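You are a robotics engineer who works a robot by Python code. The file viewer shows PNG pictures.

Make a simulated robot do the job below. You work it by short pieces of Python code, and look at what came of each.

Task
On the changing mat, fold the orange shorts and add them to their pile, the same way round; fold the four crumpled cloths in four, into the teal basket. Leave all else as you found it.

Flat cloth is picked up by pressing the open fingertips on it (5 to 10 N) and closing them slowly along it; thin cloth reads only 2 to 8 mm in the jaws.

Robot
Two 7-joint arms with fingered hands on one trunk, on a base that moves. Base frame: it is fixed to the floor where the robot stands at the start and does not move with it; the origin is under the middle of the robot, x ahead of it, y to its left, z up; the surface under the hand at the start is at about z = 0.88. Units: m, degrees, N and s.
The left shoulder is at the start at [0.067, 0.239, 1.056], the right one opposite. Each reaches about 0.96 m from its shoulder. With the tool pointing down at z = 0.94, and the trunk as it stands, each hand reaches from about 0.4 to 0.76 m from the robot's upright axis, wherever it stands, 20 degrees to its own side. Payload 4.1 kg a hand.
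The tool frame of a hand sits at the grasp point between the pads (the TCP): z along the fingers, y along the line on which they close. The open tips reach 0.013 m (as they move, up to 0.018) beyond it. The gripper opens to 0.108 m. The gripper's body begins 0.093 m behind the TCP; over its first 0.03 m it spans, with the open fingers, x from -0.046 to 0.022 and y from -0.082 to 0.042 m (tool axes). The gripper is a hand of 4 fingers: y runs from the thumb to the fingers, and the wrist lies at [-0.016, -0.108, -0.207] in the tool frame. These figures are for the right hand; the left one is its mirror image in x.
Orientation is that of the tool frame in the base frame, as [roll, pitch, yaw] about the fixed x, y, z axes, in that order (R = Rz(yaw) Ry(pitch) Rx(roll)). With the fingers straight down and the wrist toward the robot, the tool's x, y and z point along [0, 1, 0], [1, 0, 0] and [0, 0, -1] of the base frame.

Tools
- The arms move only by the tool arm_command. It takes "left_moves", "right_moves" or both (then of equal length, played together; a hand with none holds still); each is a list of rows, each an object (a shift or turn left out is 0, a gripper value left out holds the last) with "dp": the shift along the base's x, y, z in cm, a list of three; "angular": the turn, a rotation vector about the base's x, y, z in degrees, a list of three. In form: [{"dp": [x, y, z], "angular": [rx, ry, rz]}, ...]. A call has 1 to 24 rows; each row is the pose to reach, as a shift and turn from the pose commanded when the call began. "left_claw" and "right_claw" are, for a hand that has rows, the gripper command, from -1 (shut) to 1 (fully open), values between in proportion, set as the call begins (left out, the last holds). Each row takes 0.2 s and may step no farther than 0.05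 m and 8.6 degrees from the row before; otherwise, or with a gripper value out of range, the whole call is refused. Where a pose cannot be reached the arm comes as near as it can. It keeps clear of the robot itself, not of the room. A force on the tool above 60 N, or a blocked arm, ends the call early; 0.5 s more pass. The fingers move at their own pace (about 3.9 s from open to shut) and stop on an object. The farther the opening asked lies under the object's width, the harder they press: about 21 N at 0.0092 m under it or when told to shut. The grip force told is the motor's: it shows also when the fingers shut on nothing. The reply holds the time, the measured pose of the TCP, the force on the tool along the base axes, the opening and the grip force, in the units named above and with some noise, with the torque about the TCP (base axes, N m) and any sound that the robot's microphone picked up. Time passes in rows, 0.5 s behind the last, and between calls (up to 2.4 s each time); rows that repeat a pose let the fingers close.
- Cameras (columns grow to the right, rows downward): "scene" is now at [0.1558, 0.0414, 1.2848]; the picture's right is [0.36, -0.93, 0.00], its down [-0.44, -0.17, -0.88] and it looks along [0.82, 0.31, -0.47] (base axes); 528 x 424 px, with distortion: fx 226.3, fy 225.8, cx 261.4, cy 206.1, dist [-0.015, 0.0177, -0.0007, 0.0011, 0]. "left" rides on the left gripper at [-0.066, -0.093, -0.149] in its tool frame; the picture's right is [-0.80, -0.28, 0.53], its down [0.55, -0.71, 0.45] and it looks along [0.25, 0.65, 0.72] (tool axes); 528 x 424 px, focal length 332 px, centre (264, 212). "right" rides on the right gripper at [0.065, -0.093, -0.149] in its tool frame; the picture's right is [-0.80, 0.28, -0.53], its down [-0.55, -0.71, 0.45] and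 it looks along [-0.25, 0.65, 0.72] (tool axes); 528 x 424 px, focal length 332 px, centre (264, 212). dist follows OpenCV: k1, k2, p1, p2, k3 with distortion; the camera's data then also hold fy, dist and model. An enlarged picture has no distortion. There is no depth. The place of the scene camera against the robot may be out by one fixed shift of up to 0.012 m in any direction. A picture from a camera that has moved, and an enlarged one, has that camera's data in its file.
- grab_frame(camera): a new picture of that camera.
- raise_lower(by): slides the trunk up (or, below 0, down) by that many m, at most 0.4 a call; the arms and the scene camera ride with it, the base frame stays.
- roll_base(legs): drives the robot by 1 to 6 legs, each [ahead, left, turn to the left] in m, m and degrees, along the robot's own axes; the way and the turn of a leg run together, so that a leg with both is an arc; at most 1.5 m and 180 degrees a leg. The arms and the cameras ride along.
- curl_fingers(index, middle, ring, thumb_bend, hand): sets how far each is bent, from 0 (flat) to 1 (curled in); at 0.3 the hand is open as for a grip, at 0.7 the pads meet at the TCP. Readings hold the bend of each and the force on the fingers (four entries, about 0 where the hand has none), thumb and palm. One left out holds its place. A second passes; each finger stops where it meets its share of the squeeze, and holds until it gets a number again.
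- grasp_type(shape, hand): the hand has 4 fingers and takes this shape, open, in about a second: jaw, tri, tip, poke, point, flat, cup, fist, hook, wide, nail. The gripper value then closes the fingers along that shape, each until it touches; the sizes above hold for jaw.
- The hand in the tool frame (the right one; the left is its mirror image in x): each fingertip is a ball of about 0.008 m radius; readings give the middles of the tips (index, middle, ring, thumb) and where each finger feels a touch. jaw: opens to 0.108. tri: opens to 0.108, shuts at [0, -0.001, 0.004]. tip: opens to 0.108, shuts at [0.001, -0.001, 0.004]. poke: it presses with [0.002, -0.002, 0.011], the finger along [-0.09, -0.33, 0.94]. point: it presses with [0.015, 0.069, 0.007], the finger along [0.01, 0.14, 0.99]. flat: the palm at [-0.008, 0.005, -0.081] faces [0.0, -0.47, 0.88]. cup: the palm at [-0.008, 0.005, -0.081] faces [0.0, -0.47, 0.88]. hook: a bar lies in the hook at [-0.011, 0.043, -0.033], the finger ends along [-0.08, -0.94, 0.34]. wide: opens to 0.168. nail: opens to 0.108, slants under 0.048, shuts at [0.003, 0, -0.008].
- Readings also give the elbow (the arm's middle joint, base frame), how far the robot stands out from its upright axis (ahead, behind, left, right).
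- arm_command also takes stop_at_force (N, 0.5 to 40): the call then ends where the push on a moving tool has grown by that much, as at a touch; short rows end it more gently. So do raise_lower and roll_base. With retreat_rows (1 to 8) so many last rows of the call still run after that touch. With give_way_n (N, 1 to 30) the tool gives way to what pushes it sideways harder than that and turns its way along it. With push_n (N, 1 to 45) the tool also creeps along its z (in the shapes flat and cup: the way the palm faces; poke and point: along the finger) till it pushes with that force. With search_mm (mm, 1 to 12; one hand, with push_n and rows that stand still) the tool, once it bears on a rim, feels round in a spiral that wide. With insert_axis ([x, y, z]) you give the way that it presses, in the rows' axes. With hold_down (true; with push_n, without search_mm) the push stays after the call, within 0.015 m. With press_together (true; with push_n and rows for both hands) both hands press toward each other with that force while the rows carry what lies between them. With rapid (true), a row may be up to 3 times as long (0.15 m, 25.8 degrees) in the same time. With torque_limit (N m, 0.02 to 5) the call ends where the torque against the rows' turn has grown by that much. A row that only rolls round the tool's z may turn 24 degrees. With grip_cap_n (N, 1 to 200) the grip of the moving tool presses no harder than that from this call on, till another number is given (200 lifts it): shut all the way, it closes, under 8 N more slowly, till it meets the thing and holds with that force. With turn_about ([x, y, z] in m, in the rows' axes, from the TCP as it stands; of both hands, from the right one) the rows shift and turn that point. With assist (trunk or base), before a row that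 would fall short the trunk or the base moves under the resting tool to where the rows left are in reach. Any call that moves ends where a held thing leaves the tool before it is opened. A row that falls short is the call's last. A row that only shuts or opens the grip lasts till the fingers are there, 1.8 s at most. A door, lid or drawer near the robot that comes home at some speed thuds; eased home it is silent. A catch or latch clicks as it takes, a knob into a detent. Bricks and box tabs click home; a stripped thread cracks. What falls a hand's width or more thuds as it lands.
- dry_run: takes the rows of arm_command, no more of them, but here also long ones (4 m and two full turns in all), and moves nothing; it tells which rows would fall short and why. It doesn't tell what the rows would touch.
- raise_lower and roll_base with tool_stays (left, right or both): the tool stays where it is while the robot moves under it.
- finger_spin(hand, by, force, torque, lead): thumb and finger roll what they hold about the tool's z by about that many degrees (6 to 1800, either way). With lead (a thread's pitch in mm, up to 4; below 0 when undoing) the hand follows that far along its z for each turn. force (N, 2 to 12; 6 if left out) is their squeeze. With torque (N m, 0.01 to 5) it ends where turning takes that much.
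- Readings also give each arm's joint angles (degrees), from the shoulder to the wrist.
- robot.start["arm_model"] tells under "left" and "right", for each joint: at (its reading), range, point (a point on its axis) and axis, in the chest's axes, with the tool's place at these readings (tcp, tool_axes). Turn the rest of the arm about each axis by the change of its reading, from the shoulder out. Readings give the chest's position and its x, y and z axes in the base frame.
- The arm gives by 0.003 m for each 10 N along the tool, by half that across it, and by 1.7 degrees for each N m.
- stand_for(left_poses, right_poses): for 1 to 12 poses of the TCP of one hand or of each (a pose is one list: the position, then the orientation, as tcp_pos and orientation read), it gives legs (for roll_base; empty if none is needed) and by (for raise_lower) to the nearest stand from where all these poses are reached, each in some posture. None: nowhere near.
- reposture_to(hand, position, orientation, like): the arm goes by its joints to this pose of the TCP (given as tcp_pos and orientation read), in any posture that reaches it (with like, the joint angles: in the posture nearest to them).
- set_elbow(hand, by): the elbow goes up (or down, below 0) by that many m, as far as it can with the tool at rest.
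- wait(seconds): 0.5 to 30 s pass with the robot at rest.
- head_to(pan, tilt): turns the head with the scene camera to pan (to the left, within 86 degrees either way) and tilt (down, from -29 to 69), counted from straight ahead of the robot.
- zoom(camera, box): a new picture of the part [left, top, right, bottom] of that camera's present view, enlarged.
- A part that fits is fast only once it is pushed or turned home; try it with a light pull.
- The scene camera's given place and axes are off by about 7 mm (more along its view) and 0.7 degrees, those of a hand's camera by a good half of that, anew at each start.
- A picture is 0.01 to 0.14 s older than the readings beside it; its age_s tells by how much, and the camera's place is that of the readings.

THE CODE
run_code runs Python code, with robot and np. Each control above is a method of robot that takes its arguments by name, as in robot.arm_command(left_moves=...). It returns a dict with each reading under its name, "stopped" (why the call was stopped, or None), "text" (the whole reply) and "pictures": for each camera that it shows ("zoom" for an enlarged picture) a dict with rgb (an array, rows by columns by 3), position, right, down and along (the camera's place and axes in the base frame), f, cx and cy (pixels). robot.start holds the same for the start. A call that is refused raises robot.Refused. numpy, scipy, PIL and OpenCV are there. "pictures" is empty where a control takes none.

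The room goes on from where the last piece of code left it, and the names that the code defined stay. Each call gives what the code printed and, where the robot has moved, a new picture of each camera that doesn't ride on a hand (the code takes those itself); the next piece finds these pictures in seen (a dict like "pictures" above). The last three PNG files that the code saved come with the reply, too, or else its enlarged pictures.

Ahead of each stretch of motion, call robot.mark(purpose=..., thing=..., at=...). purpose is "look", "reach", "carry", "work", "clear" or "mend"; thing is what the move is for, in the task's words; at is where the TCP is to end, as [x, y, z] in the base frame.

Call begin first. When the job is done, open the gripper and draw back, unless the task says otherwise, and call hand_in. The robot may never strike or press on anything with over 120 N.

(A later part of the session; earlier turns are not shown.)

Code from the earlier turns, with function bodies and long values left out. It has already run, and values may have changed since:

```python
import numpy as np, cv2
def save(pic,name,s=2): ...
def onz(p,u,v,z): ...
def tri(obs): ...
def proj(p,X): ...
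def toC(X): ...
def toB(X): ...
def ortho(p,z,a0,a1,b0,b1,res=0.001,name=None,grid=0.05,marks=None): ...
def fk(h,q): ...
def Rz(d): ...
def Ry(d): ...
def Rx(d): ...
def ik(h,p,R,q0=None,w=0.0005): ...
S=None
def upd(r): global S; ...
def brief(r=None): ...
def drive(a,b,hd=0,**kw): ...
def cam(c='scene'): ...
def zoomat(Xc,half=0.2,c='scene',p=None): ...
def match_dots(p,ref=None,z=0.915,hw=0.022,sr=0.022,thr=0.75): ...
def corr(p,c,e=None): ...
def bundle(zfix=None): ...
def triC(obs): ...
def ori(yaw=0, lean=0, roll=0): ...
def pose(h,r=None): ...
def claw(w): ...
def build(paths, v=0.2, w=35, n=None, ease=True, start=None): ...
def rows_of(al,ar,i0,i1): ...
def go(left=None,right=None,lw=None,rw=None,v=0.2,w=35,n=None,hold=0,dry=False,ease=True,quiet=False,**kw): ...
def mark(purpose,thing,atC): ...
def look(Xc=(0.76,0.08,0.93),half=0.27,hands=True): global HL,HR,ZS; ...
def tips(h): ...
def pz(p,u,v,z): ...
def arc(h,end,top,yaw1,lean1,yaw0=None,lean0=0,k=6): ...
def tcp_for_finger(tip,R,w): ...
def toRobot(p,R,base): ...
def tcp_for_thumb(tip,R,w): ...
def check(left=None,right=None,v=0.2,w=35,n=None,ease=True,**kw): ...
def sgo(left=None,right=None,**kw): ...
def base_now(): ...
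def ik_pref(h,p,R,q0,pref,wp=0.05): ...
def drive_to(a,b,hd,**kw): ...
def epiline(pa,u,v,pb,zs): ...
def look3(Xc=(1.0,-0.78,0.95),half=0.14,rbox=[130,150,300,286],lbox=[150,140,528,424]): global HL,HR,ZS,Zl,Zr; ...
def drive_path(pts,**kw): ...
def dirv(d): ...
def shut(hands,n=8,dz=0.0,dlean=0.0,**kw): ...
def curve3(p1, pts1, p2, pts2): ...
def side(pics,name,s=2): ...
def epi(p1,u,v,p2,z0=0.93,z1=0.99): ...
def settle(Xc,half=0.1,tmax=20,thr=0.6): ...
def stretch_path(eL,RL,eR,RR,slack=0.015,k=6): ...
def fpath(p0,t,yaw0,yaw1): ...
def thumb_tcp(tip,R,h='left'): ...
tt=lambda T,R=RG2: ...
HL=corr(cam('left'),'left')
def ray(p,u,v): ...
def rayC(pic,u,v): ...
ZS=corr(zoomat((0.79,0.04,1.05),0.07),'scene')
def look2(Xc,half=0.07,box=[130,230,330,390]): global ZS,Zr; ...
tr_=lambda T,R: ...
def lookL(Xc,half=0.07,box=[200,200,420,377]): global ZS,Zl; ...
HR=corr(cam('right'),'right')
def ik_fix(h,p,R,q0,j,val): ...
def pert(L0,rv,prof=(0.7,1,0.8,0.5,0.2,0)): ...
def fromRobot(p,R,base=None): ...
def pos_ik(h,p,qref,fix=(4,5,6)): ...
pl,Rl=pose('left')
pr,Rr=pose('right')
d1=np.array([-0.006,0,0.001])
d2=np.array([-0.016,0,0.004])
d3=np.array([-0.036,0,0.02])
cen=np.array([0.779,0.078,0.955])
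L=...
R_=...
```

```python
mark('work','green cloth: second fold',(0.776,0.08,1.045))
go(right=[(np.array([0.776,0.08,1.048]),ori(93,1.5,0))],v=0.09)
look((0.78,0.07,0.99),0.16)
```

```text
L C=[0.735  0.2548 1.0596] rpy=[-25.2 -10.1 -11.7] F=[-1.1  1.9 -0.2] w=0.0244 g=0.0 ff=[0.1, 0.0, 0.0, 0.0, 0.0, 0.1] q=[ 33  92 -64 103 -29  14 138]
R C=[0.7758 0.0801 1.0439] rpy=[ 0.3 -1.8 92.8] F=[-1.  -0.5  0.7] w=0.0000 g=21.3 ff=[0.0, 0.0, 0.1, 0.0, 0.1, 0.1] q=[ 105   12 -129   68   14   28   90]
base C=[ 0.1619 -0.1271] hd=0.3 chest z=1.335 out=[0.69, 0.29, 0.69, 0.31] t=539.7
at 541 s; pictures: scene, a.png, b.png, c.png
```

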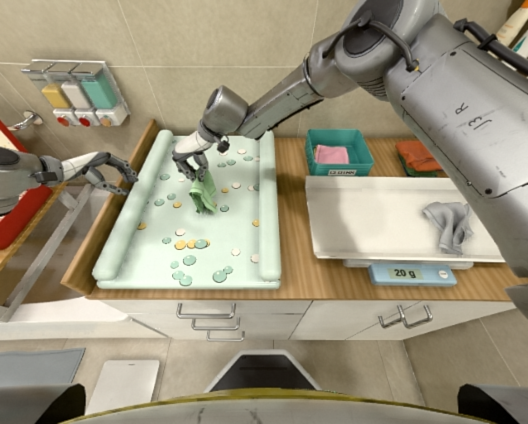

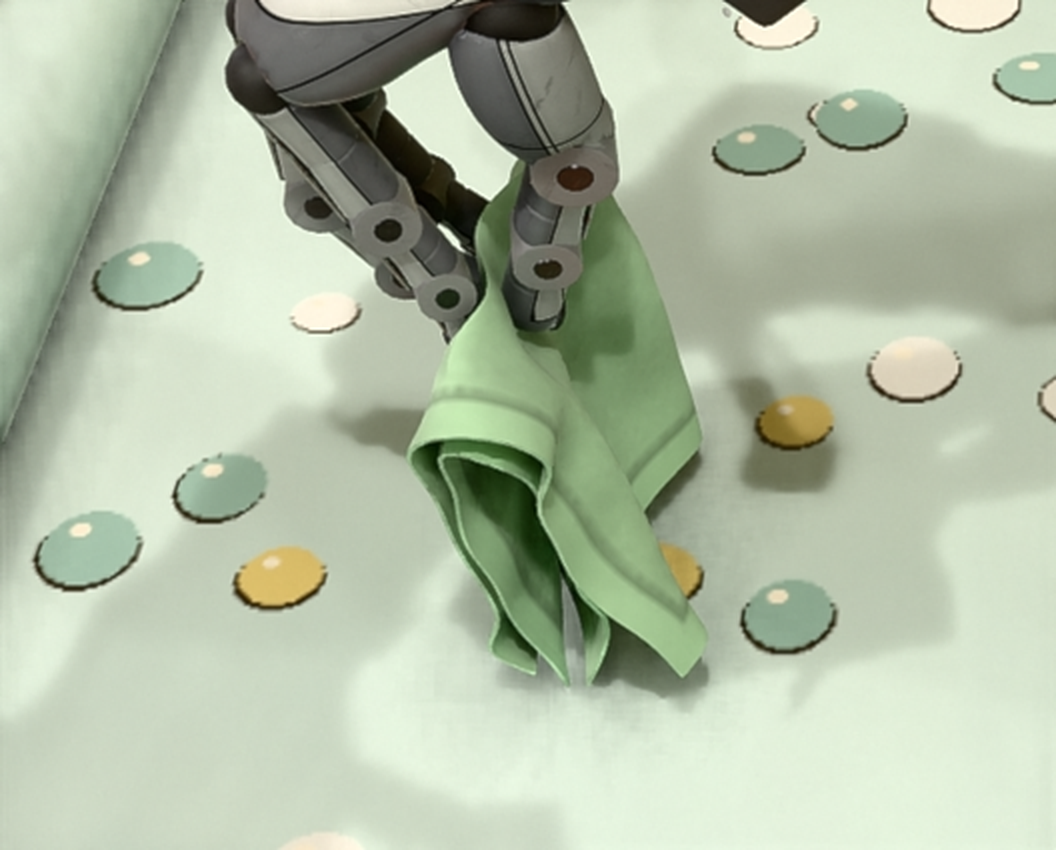

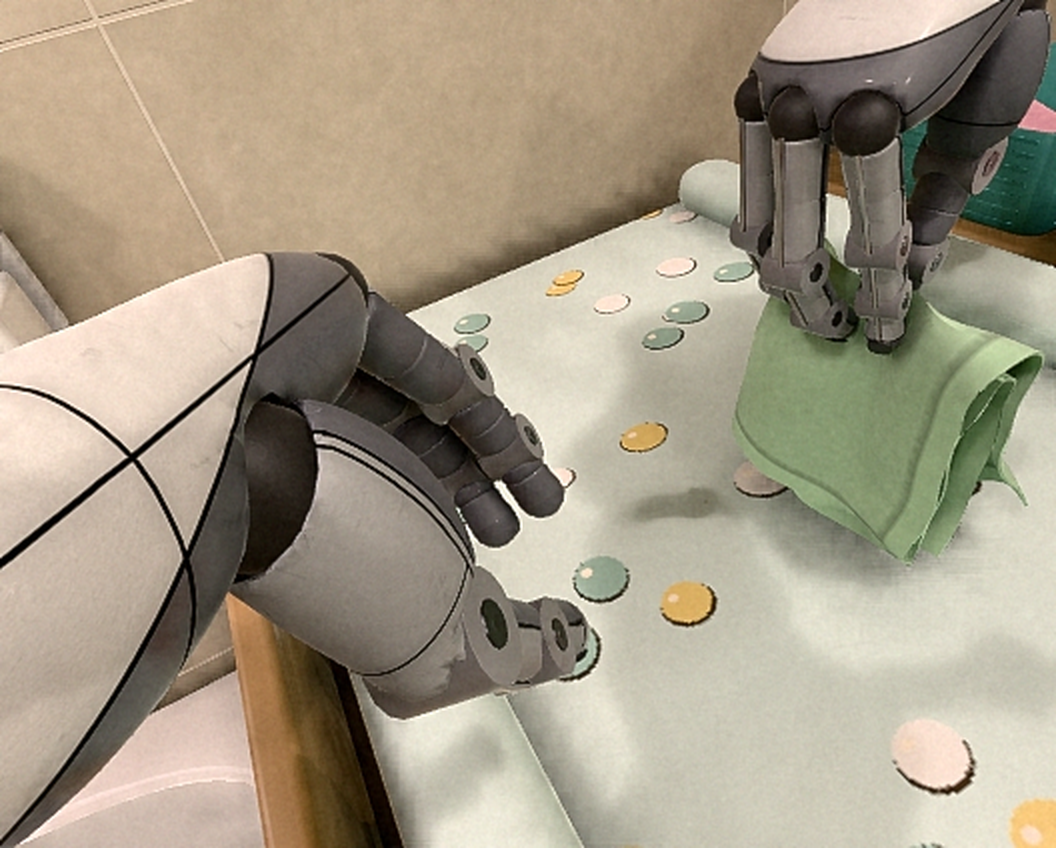

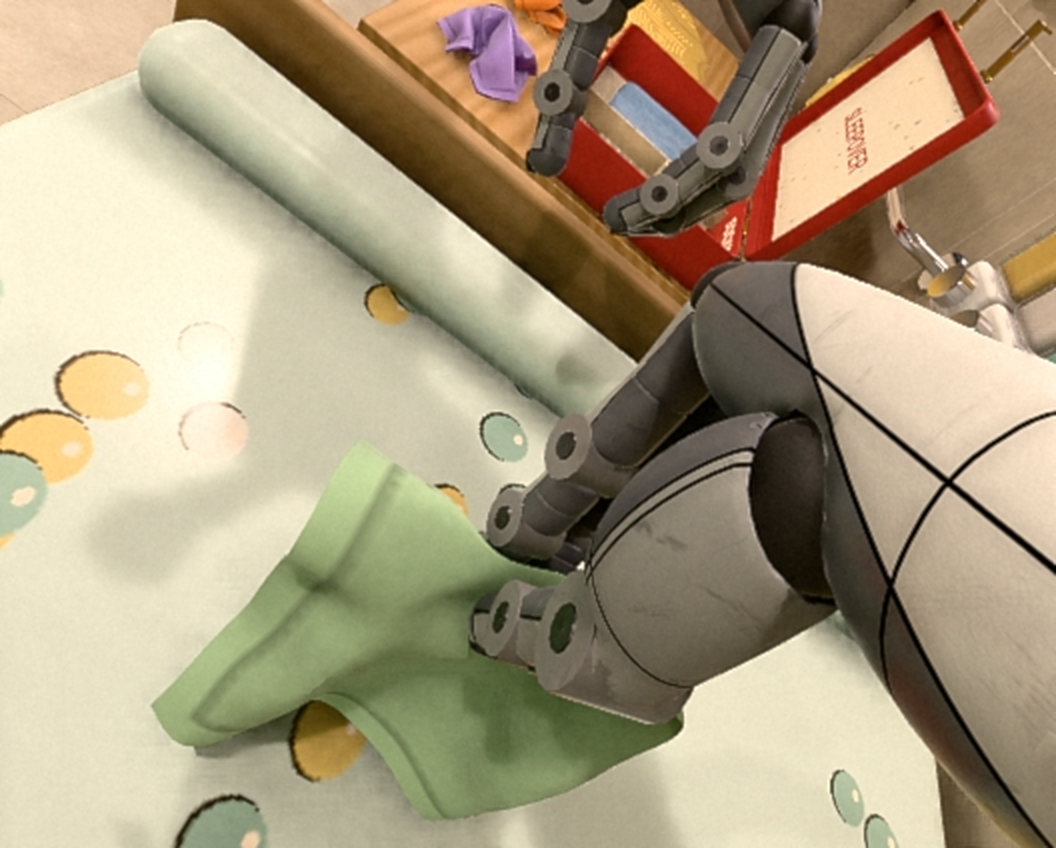

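```python
mark('carry','green cloth',(0.87,-0.408,1.13))
R_=[(np.array([0.78,0.05,1.11]),ori(84,3,2)),(np.array([0.80,-0.08,1.135]),ori(58,6,5)),(np.array([0.83,-0.25,1.135]),ori(25,9,9)),(np.array([0.87,-0.405,1.128]),ori(0,10,12))]
sgo(right=R_,v=0.16,w=30)
look((0.97,-0.41,0.99),0.17)
```

```text
L C=[0.7357 0.2546 1.0595] rpy=[-25.2 -10.1 -11.7] F=[-0.9  1.6  0.8] w=0.0244 g=0.0 ff=[0.0, 0.0, 0.0, 0.0, 0.1, 0.0] q=[ 33  92 -64 102 -28  14 138]
R C=[ 0.8705 -0.4056  1.1278] rpy=[11.8 -9.9  0.5] F=[-1.3  0.4  1.5] w=0.0000 g=20.9 ff=[0.1, 0.1, 0.0, 0.0, 0.0, 0.1] q=[ 101   74 -128  110   20  -23  116]
base C=[ 0.1619 -0.1271] hd=0.3 chest z=1.335 out=[0.75, 0.29, 0.68, 0.6] t=545.3
at 546 s; pictures: scene, a.png, b.png, c.png
```

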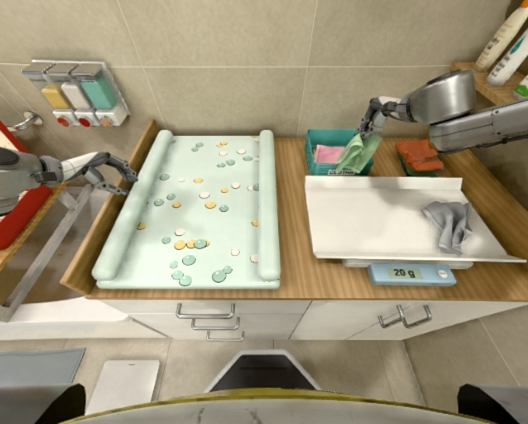

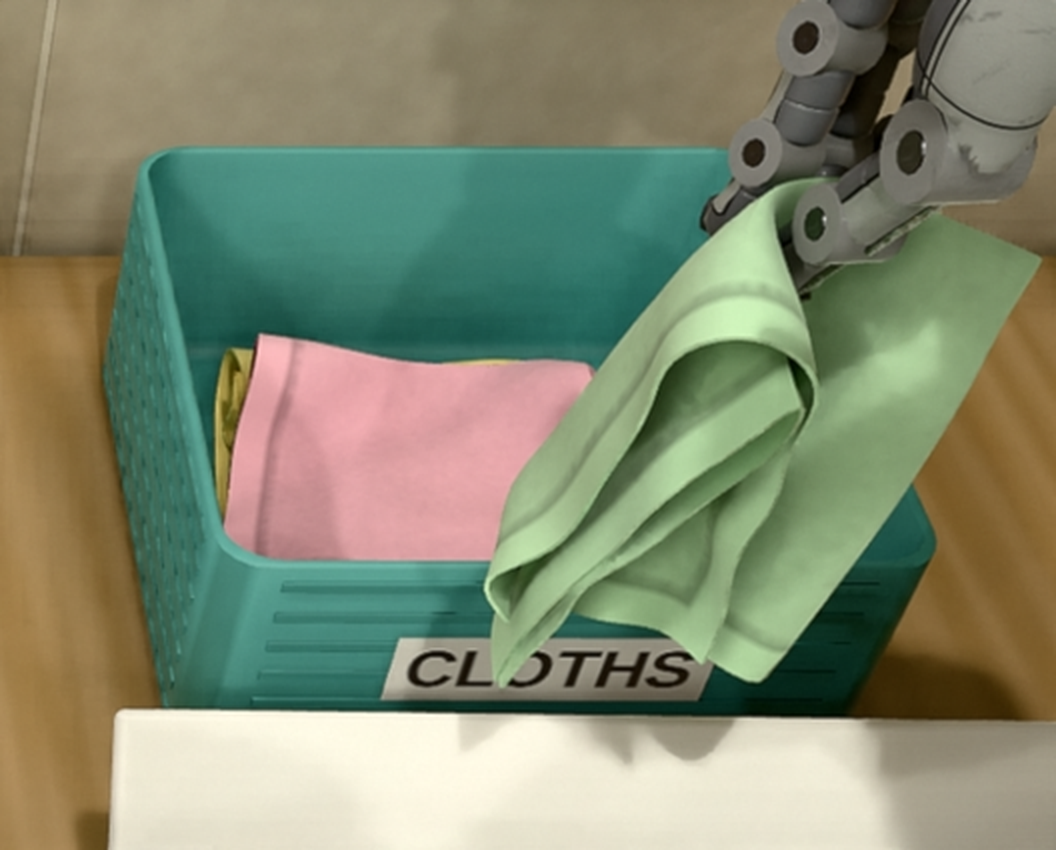

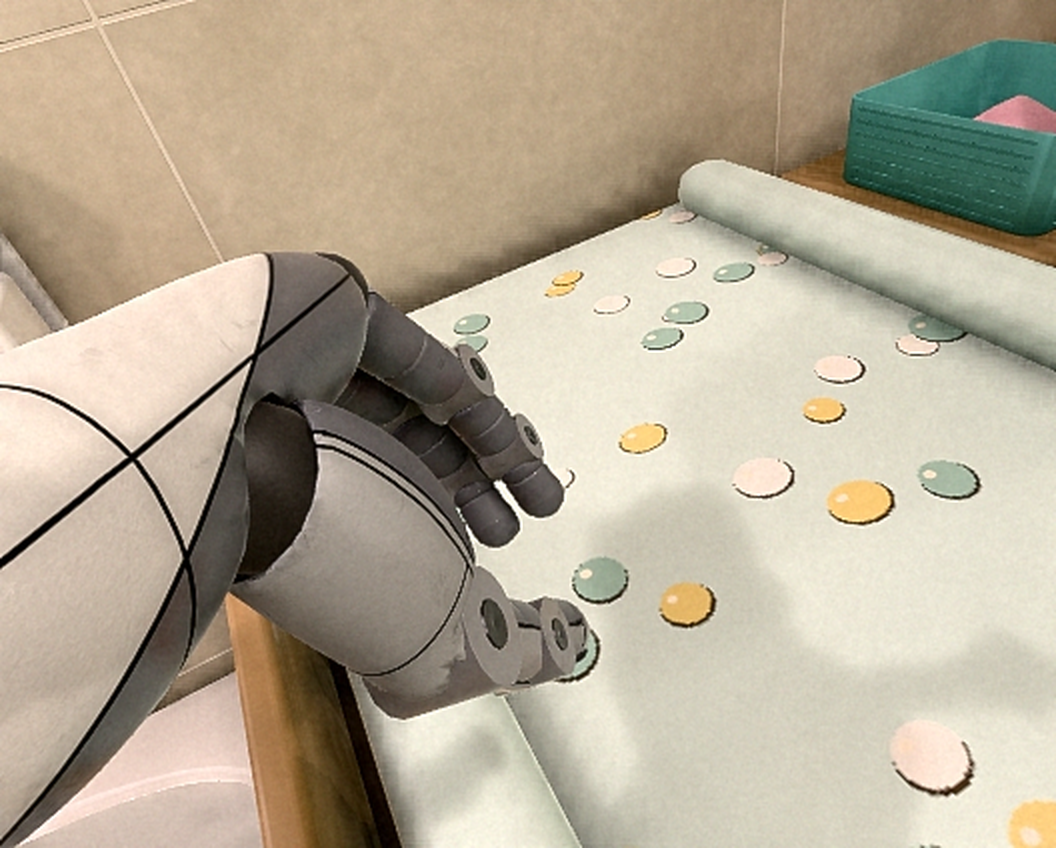

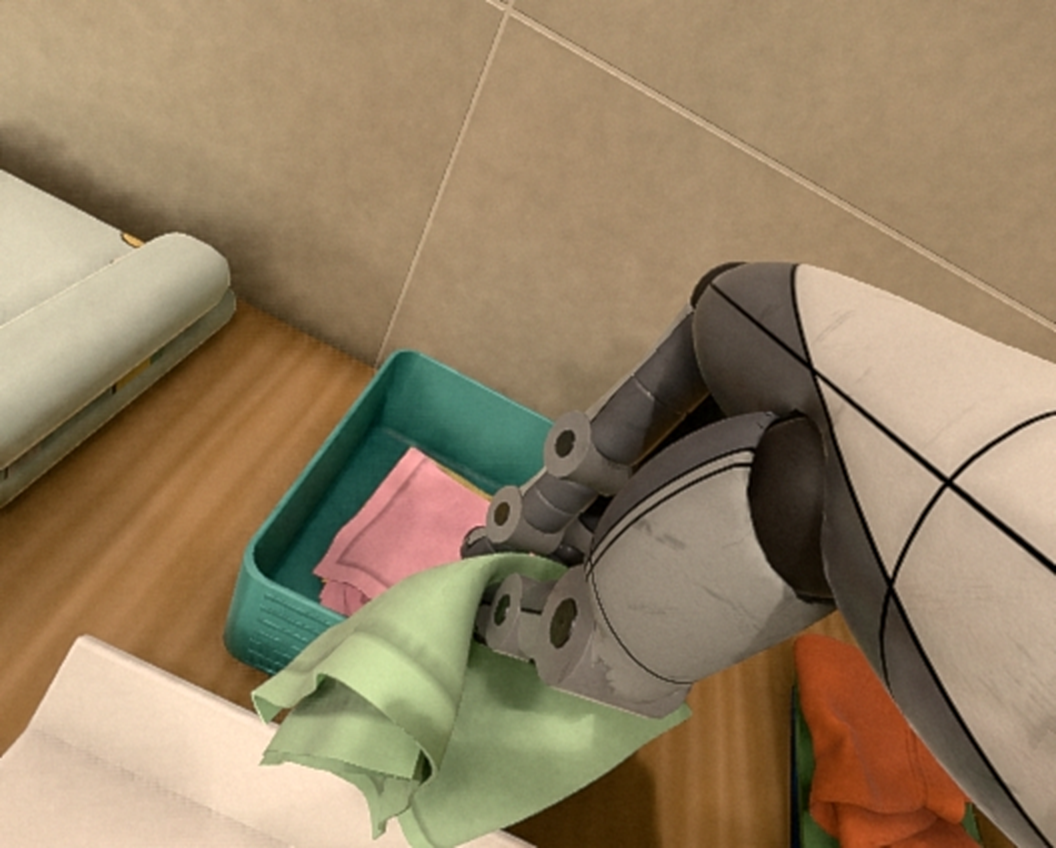

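```python
print(np.array(S['right_fingertips']),S['right_bend'])
for n,a,b in [('outer far corner',(508,617),(266,724)),('inner tip',(502,686),(262,763)),('thumb side tip',(712,655),(375,838)),('loop top',(740,340),(345,680)),('pink far-left',(260,335),(413,448)),('right top',(1040,261),(692,712))]:
    print(n,triC([(ZS,*a),(HR,*b)]))
ZS=corr(zoomat((0.86,-0.40,1.07),0.09),'scene');save(ZS,'a.png')
Zr=corr(robot.zoom(camera='right',box=[110,230,350,423])['pictures']['zoom'],'right');save(Zr,'b.png')
```

```text
[[ 0.0095  0.0003  0.0046]
 [-0.0113  0.0022  0.0053]
 [-0.0274  0.0008  0.0012]
 [ 0.001  -0.0132  0.0026]] [0.7, 0.71, 0.71, 0.66]
outer far corner (array([ 0.8456, -0.3611,  1.0238]), array([0.0012, 0.0012]))
inner tip (array([ 0.8422, -0.3653,  1.0012]), array([0.0006, 0.0006]))
thumb side tip (array([ 0.8266, -0.4099,  1.0273]), array([0.0008, 0.0008]))
loop top (array([ 0.8147, -0.3767,  1.1366]), array([0.0024, 0.0024]))
pink far-left (array([ 1.0926, -0.3508,  0.9295]), array([0.0004, 0.0004]))
right top (array([ 0.8499, -0.4603,  1.1314]), array([0., 0.]))
at 547 s; pictures: a.png, b.png
```

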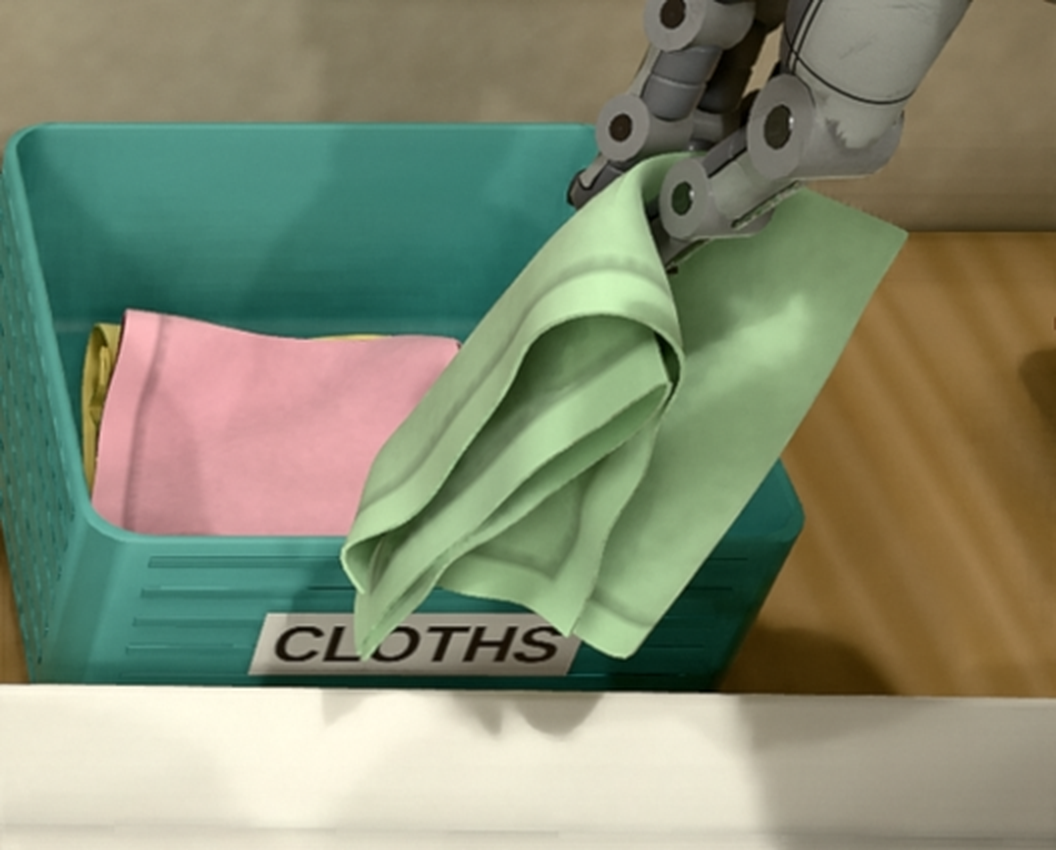

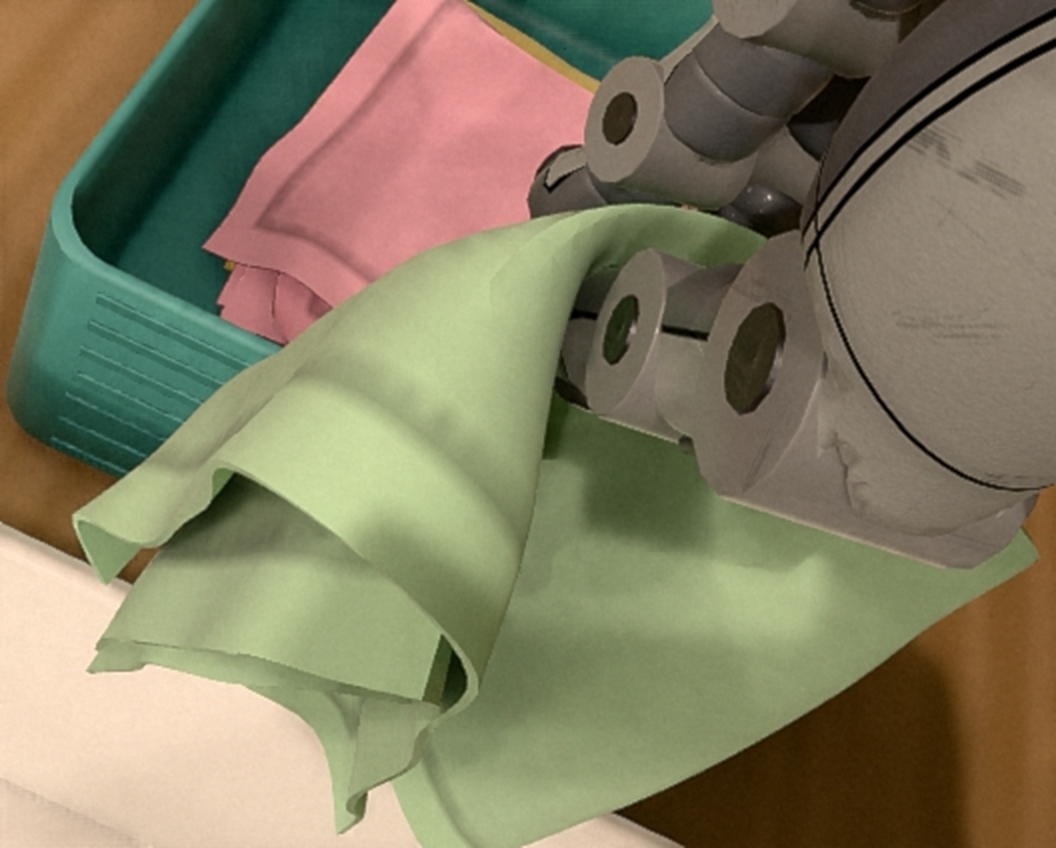

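```python
b=-0.411
P=[(0.912,1.085,8,-16,10),(0.95,1.04,7,-22,8),(0.99,0.997,7,-22,6),(1.028,0.965,8,-20,5),(1.06,0.943,10,-16,4)]
mark('carry','green cloth',(1.06,b,0.943))
sgo(right=[(np.array([a,b,z]),ori(y,le,ro)) for a,z,le,y,ro in P],v=0.08,w=25)
look((1.02,-0.41,0.93),0.15)
```

```text
L C=[0.735  0.2544 1.0599] rpy=[-25.2 -10.1 -11.7] F=[-1.   1.7  1.1] w=0.0244 g=0.1 ff=[0.0, 0.1, 0.0, 0.0, 0.0, 0.0] q=[ 33  92 -63 103 -28  14 137]
R C=[ 1.0588 -0.4113  0.9437] rpy=[  4.2 -10.3 -16.2] F=[-2.2 -0.4  1.5] w=0.0000 g=20.9 ff=[0.0, 0.0, 0.1, 0.1, 0.0, 0.0] q=[  78   35 -122   52   45  -24  107]
base C=[ 0.1619 -0.1271] hd=0.3 chest z=1.335 out=[0.93, 0.29, 0.68, 0.43] t=551.5
at 551 s; pictures: scene, a.png, b.png, c.png
```

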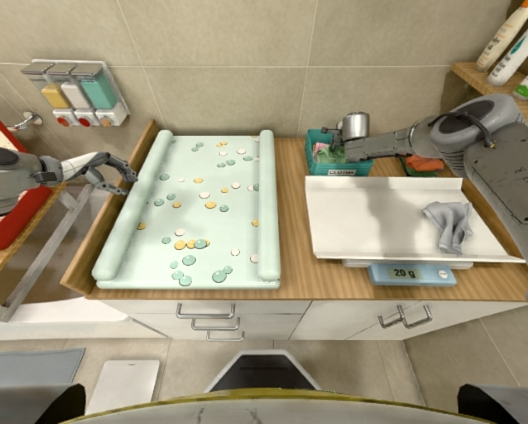

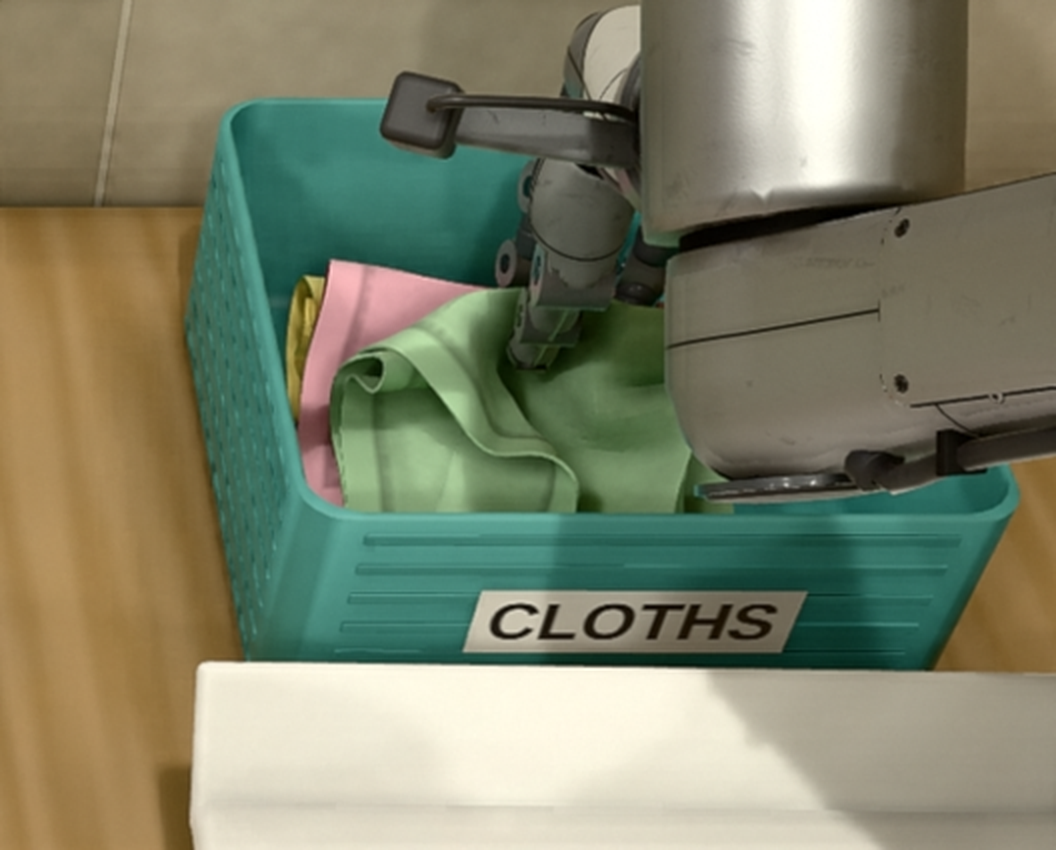

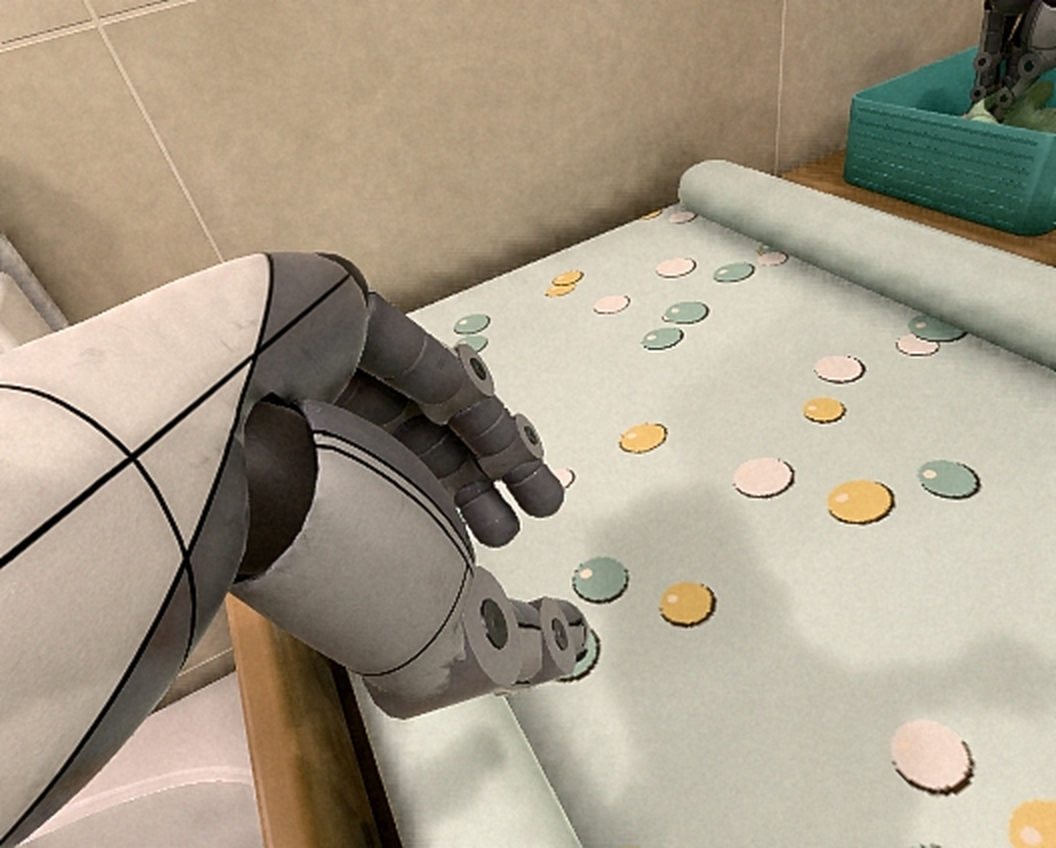

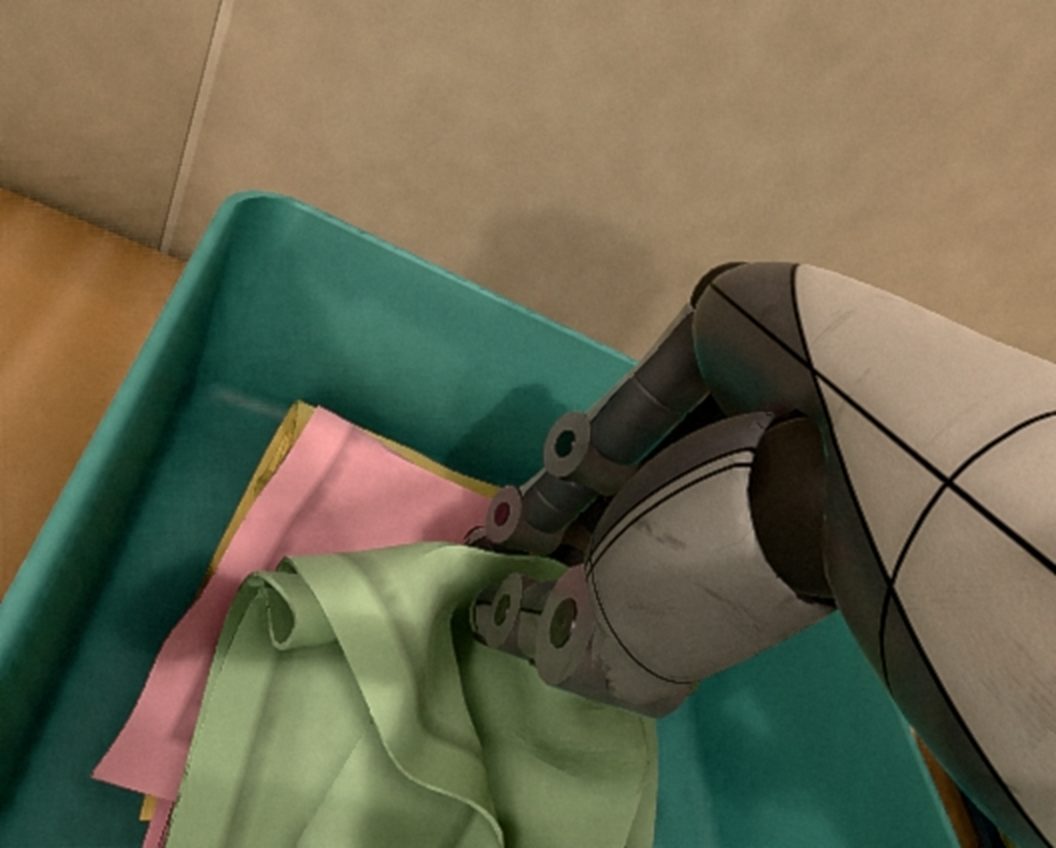

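```python
b=-0.411
mark('carry','green cloth',(1.09,b,0.938))
P=[(1.069,0.937,13,-10,2),(1.081,0.937,18,-4,0),(1.09,0.938,24,0,0)]
go(right=[(np.array([a,b,z]),ori(y,le,ro)) for a,z,le,y,ro in P],rw=0.018,n=8)
look((1.02,-0.41,0.93),0.15)
print(tips('right').round(3))
```

```text
L C=[0.7351 0.2546 1.0598] rpy=[-25.2 -10.1 -11.7] F=[-0.9  1.5  0.8] w=0.0244 g=0.0 ff=[0.1, 0.0, 0.0, 0.0, 0.1, 0.0] q=[ 33  92 -63 103 -28  14 137]
R C=[ 1.0897 -0.4103  0.9375] rpy=[  0.  -24.   -0.2] F=[-2.   0.2  1.3] w=0.0183 g=0.1 ff=[0.1, 0.0, 0.1, 0.0, 0.1, 0.0] q=[ 63  32 -94  32  -3 -10 111]
base C=[ 0.1619 -0.1271] hd=0.3 chest z=1.335 out=[0.97, 0.29, 0.68, 0.42] t=554.4
[[ 1.106 -0.401  0.941]
 [ 1.107 -0.421  0.941]
 [ 1.105 -0.438  0.944]
 [ 1.075 -0.411  0.927]]
at 555 s; pictures: scene, a.png, b.png, c.png
```

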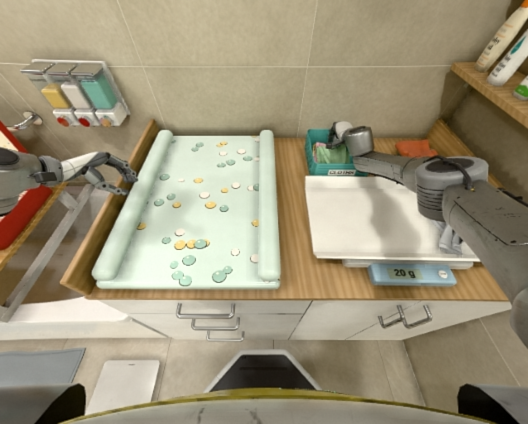

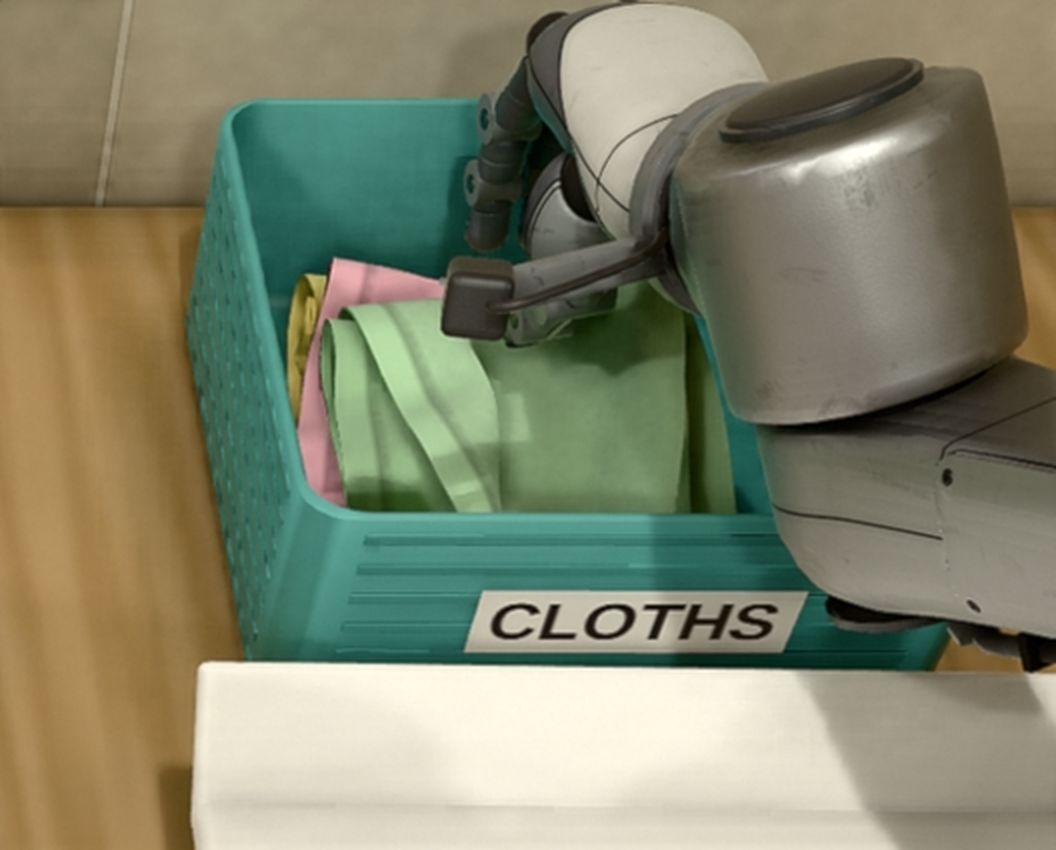

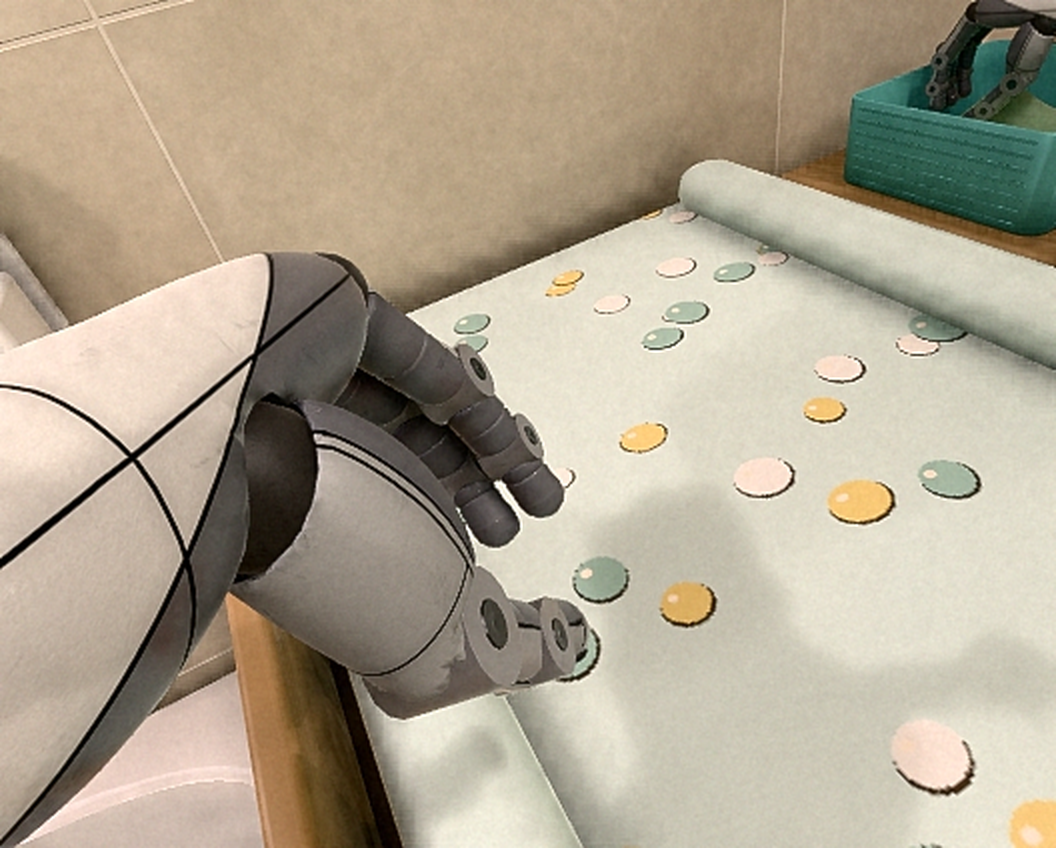

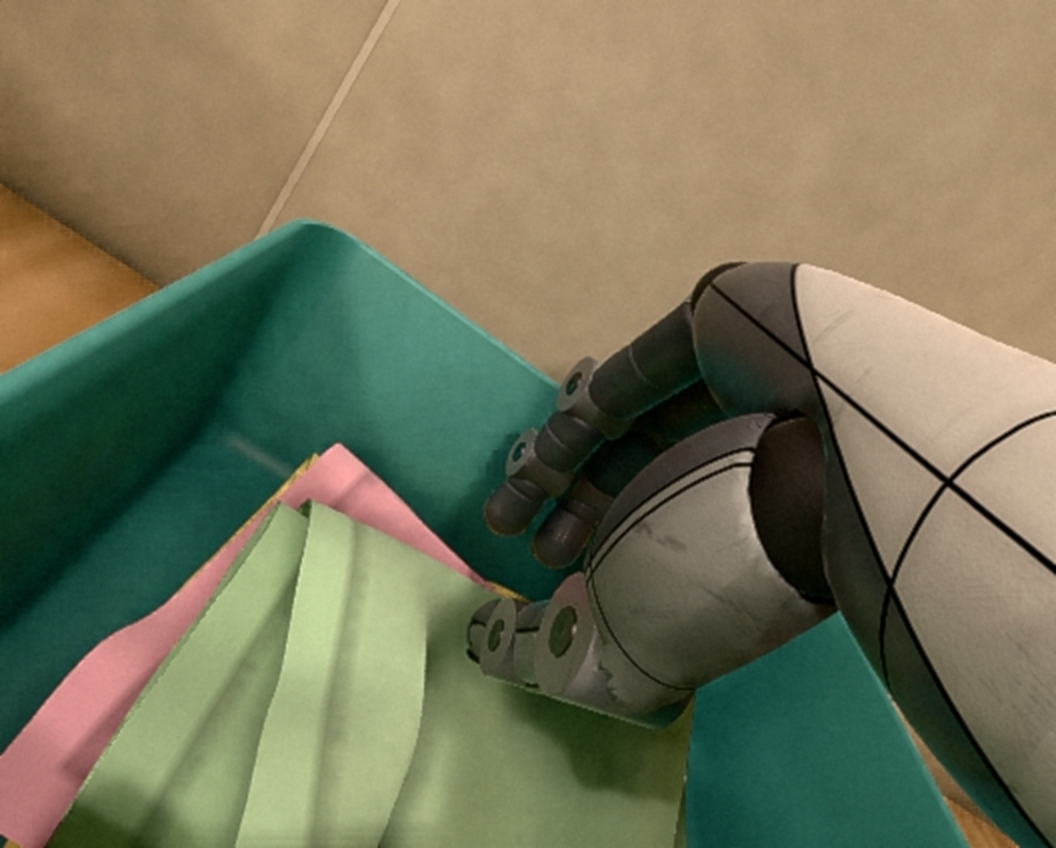

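```python
mark('clear','green cloth',(0.99,-0.44,1.02))
sgo(right=[(np.array([1.08,-0.412,0.97]),ori(0,20,0)),(np.array([1.035,-0.425,1.01]),ori(6,10,0)),(np.array([0.985,-0.445,1.02]),ori(12,-3,0))],v=0.12)
look((1.02,-0.41,0.93),0.13)
```

```text
L C=[0.735  0.2544 1.0599] rpy=[-25.2 -10.1 -11.7] F=[-1.2  1.3  0.3] w=0.0244 g=0.1 ff=[0.0, 0.0, 0.0, 0.1, 0.0, 0.0] q=[ 33  92 -63 103 -28  14 137]
R C=[ 0.9852 -0.4448  1.0207] rpy=[ 0.1  3.1 12. ] F=[-1.5  1.   2.1] w=0.0181 g=0.1 ff=[0.0, 0.0, 0.0, 0.0, 0.1, 0.0] q=[  95   46 -146   57   -1   18  142]
base C=[ 0.1619 -0.1271] hd=0.3 chest z=1.335 out=[0.89, 0.29, 0.68, 0.47] t=557.5
at 557 s; pictures: scene, a.png, b.png, c.png
```

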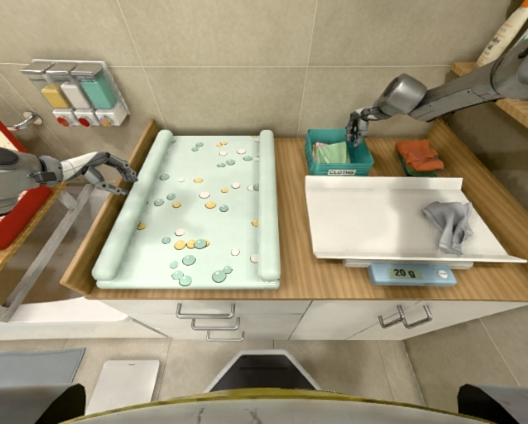

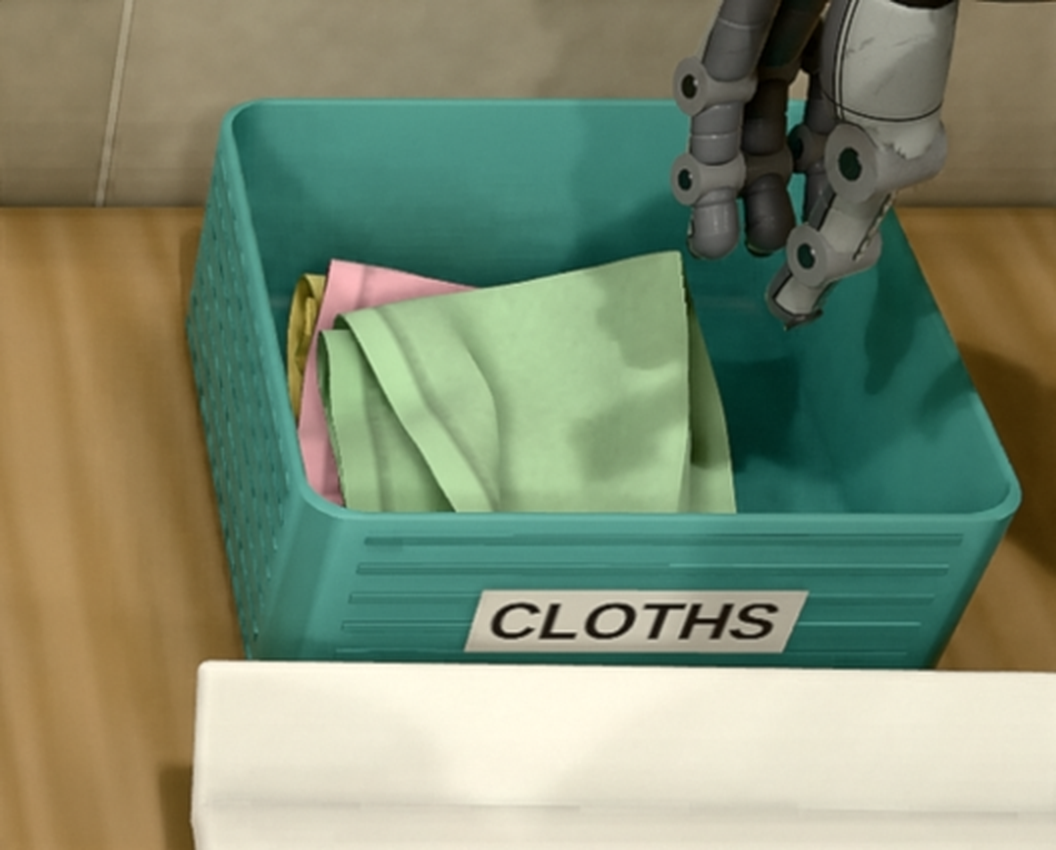

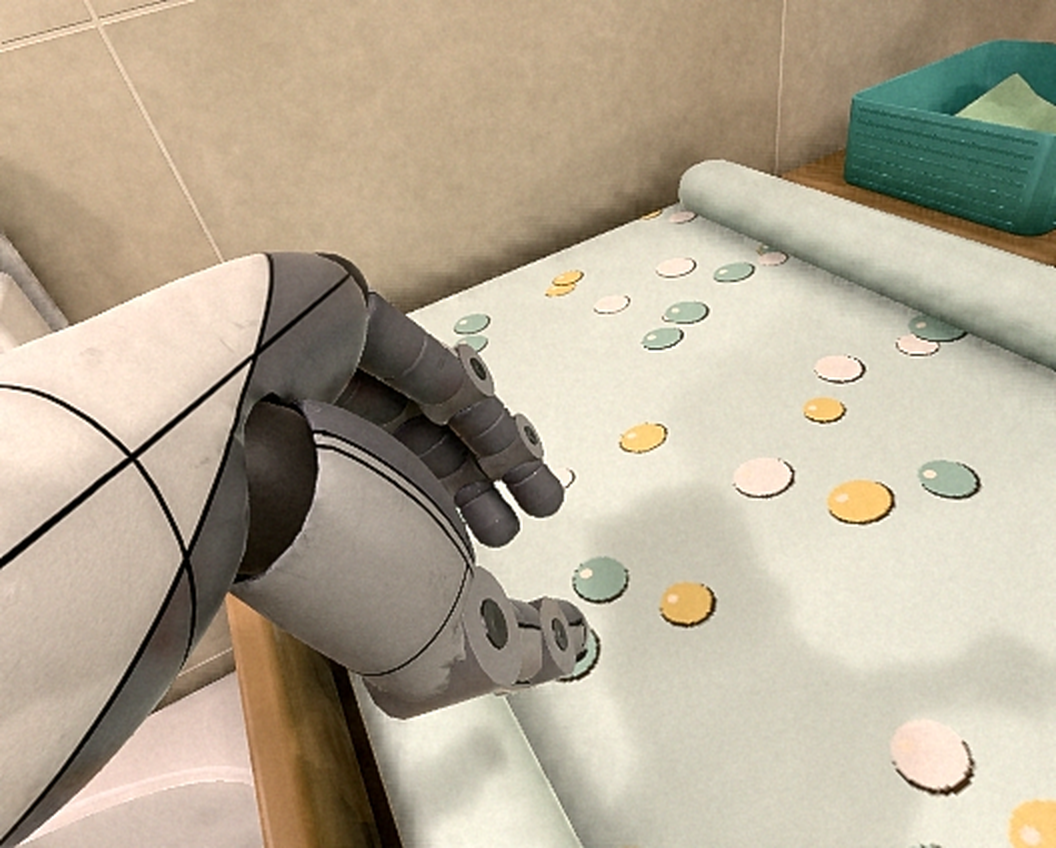

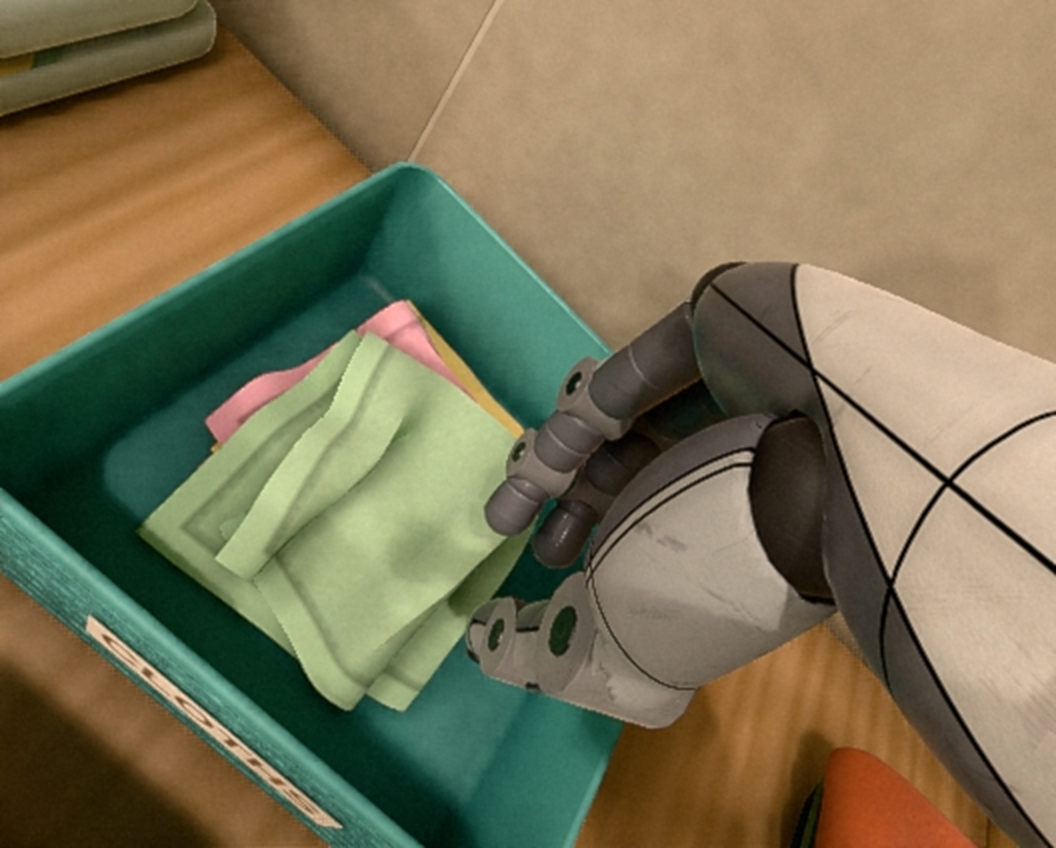

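```python
Zr=corr(robot.zoom(camera='right',box=[50,150,300,351])['pictures']['zoom'],'right');save(Zr,'b.png')
Zr2=corr(robot.zoom(camera='right',box=[60,215,180,311])['pictures']['zoom'],'right');save(Zr2,'c.png')
ortho(Zr,0.93,0.91,1.14,-0.53,-0.30,0.0003,'a.png',grid=0.02);
```

```text
at 557 s; pictures: b.png, c.png, a.png
```

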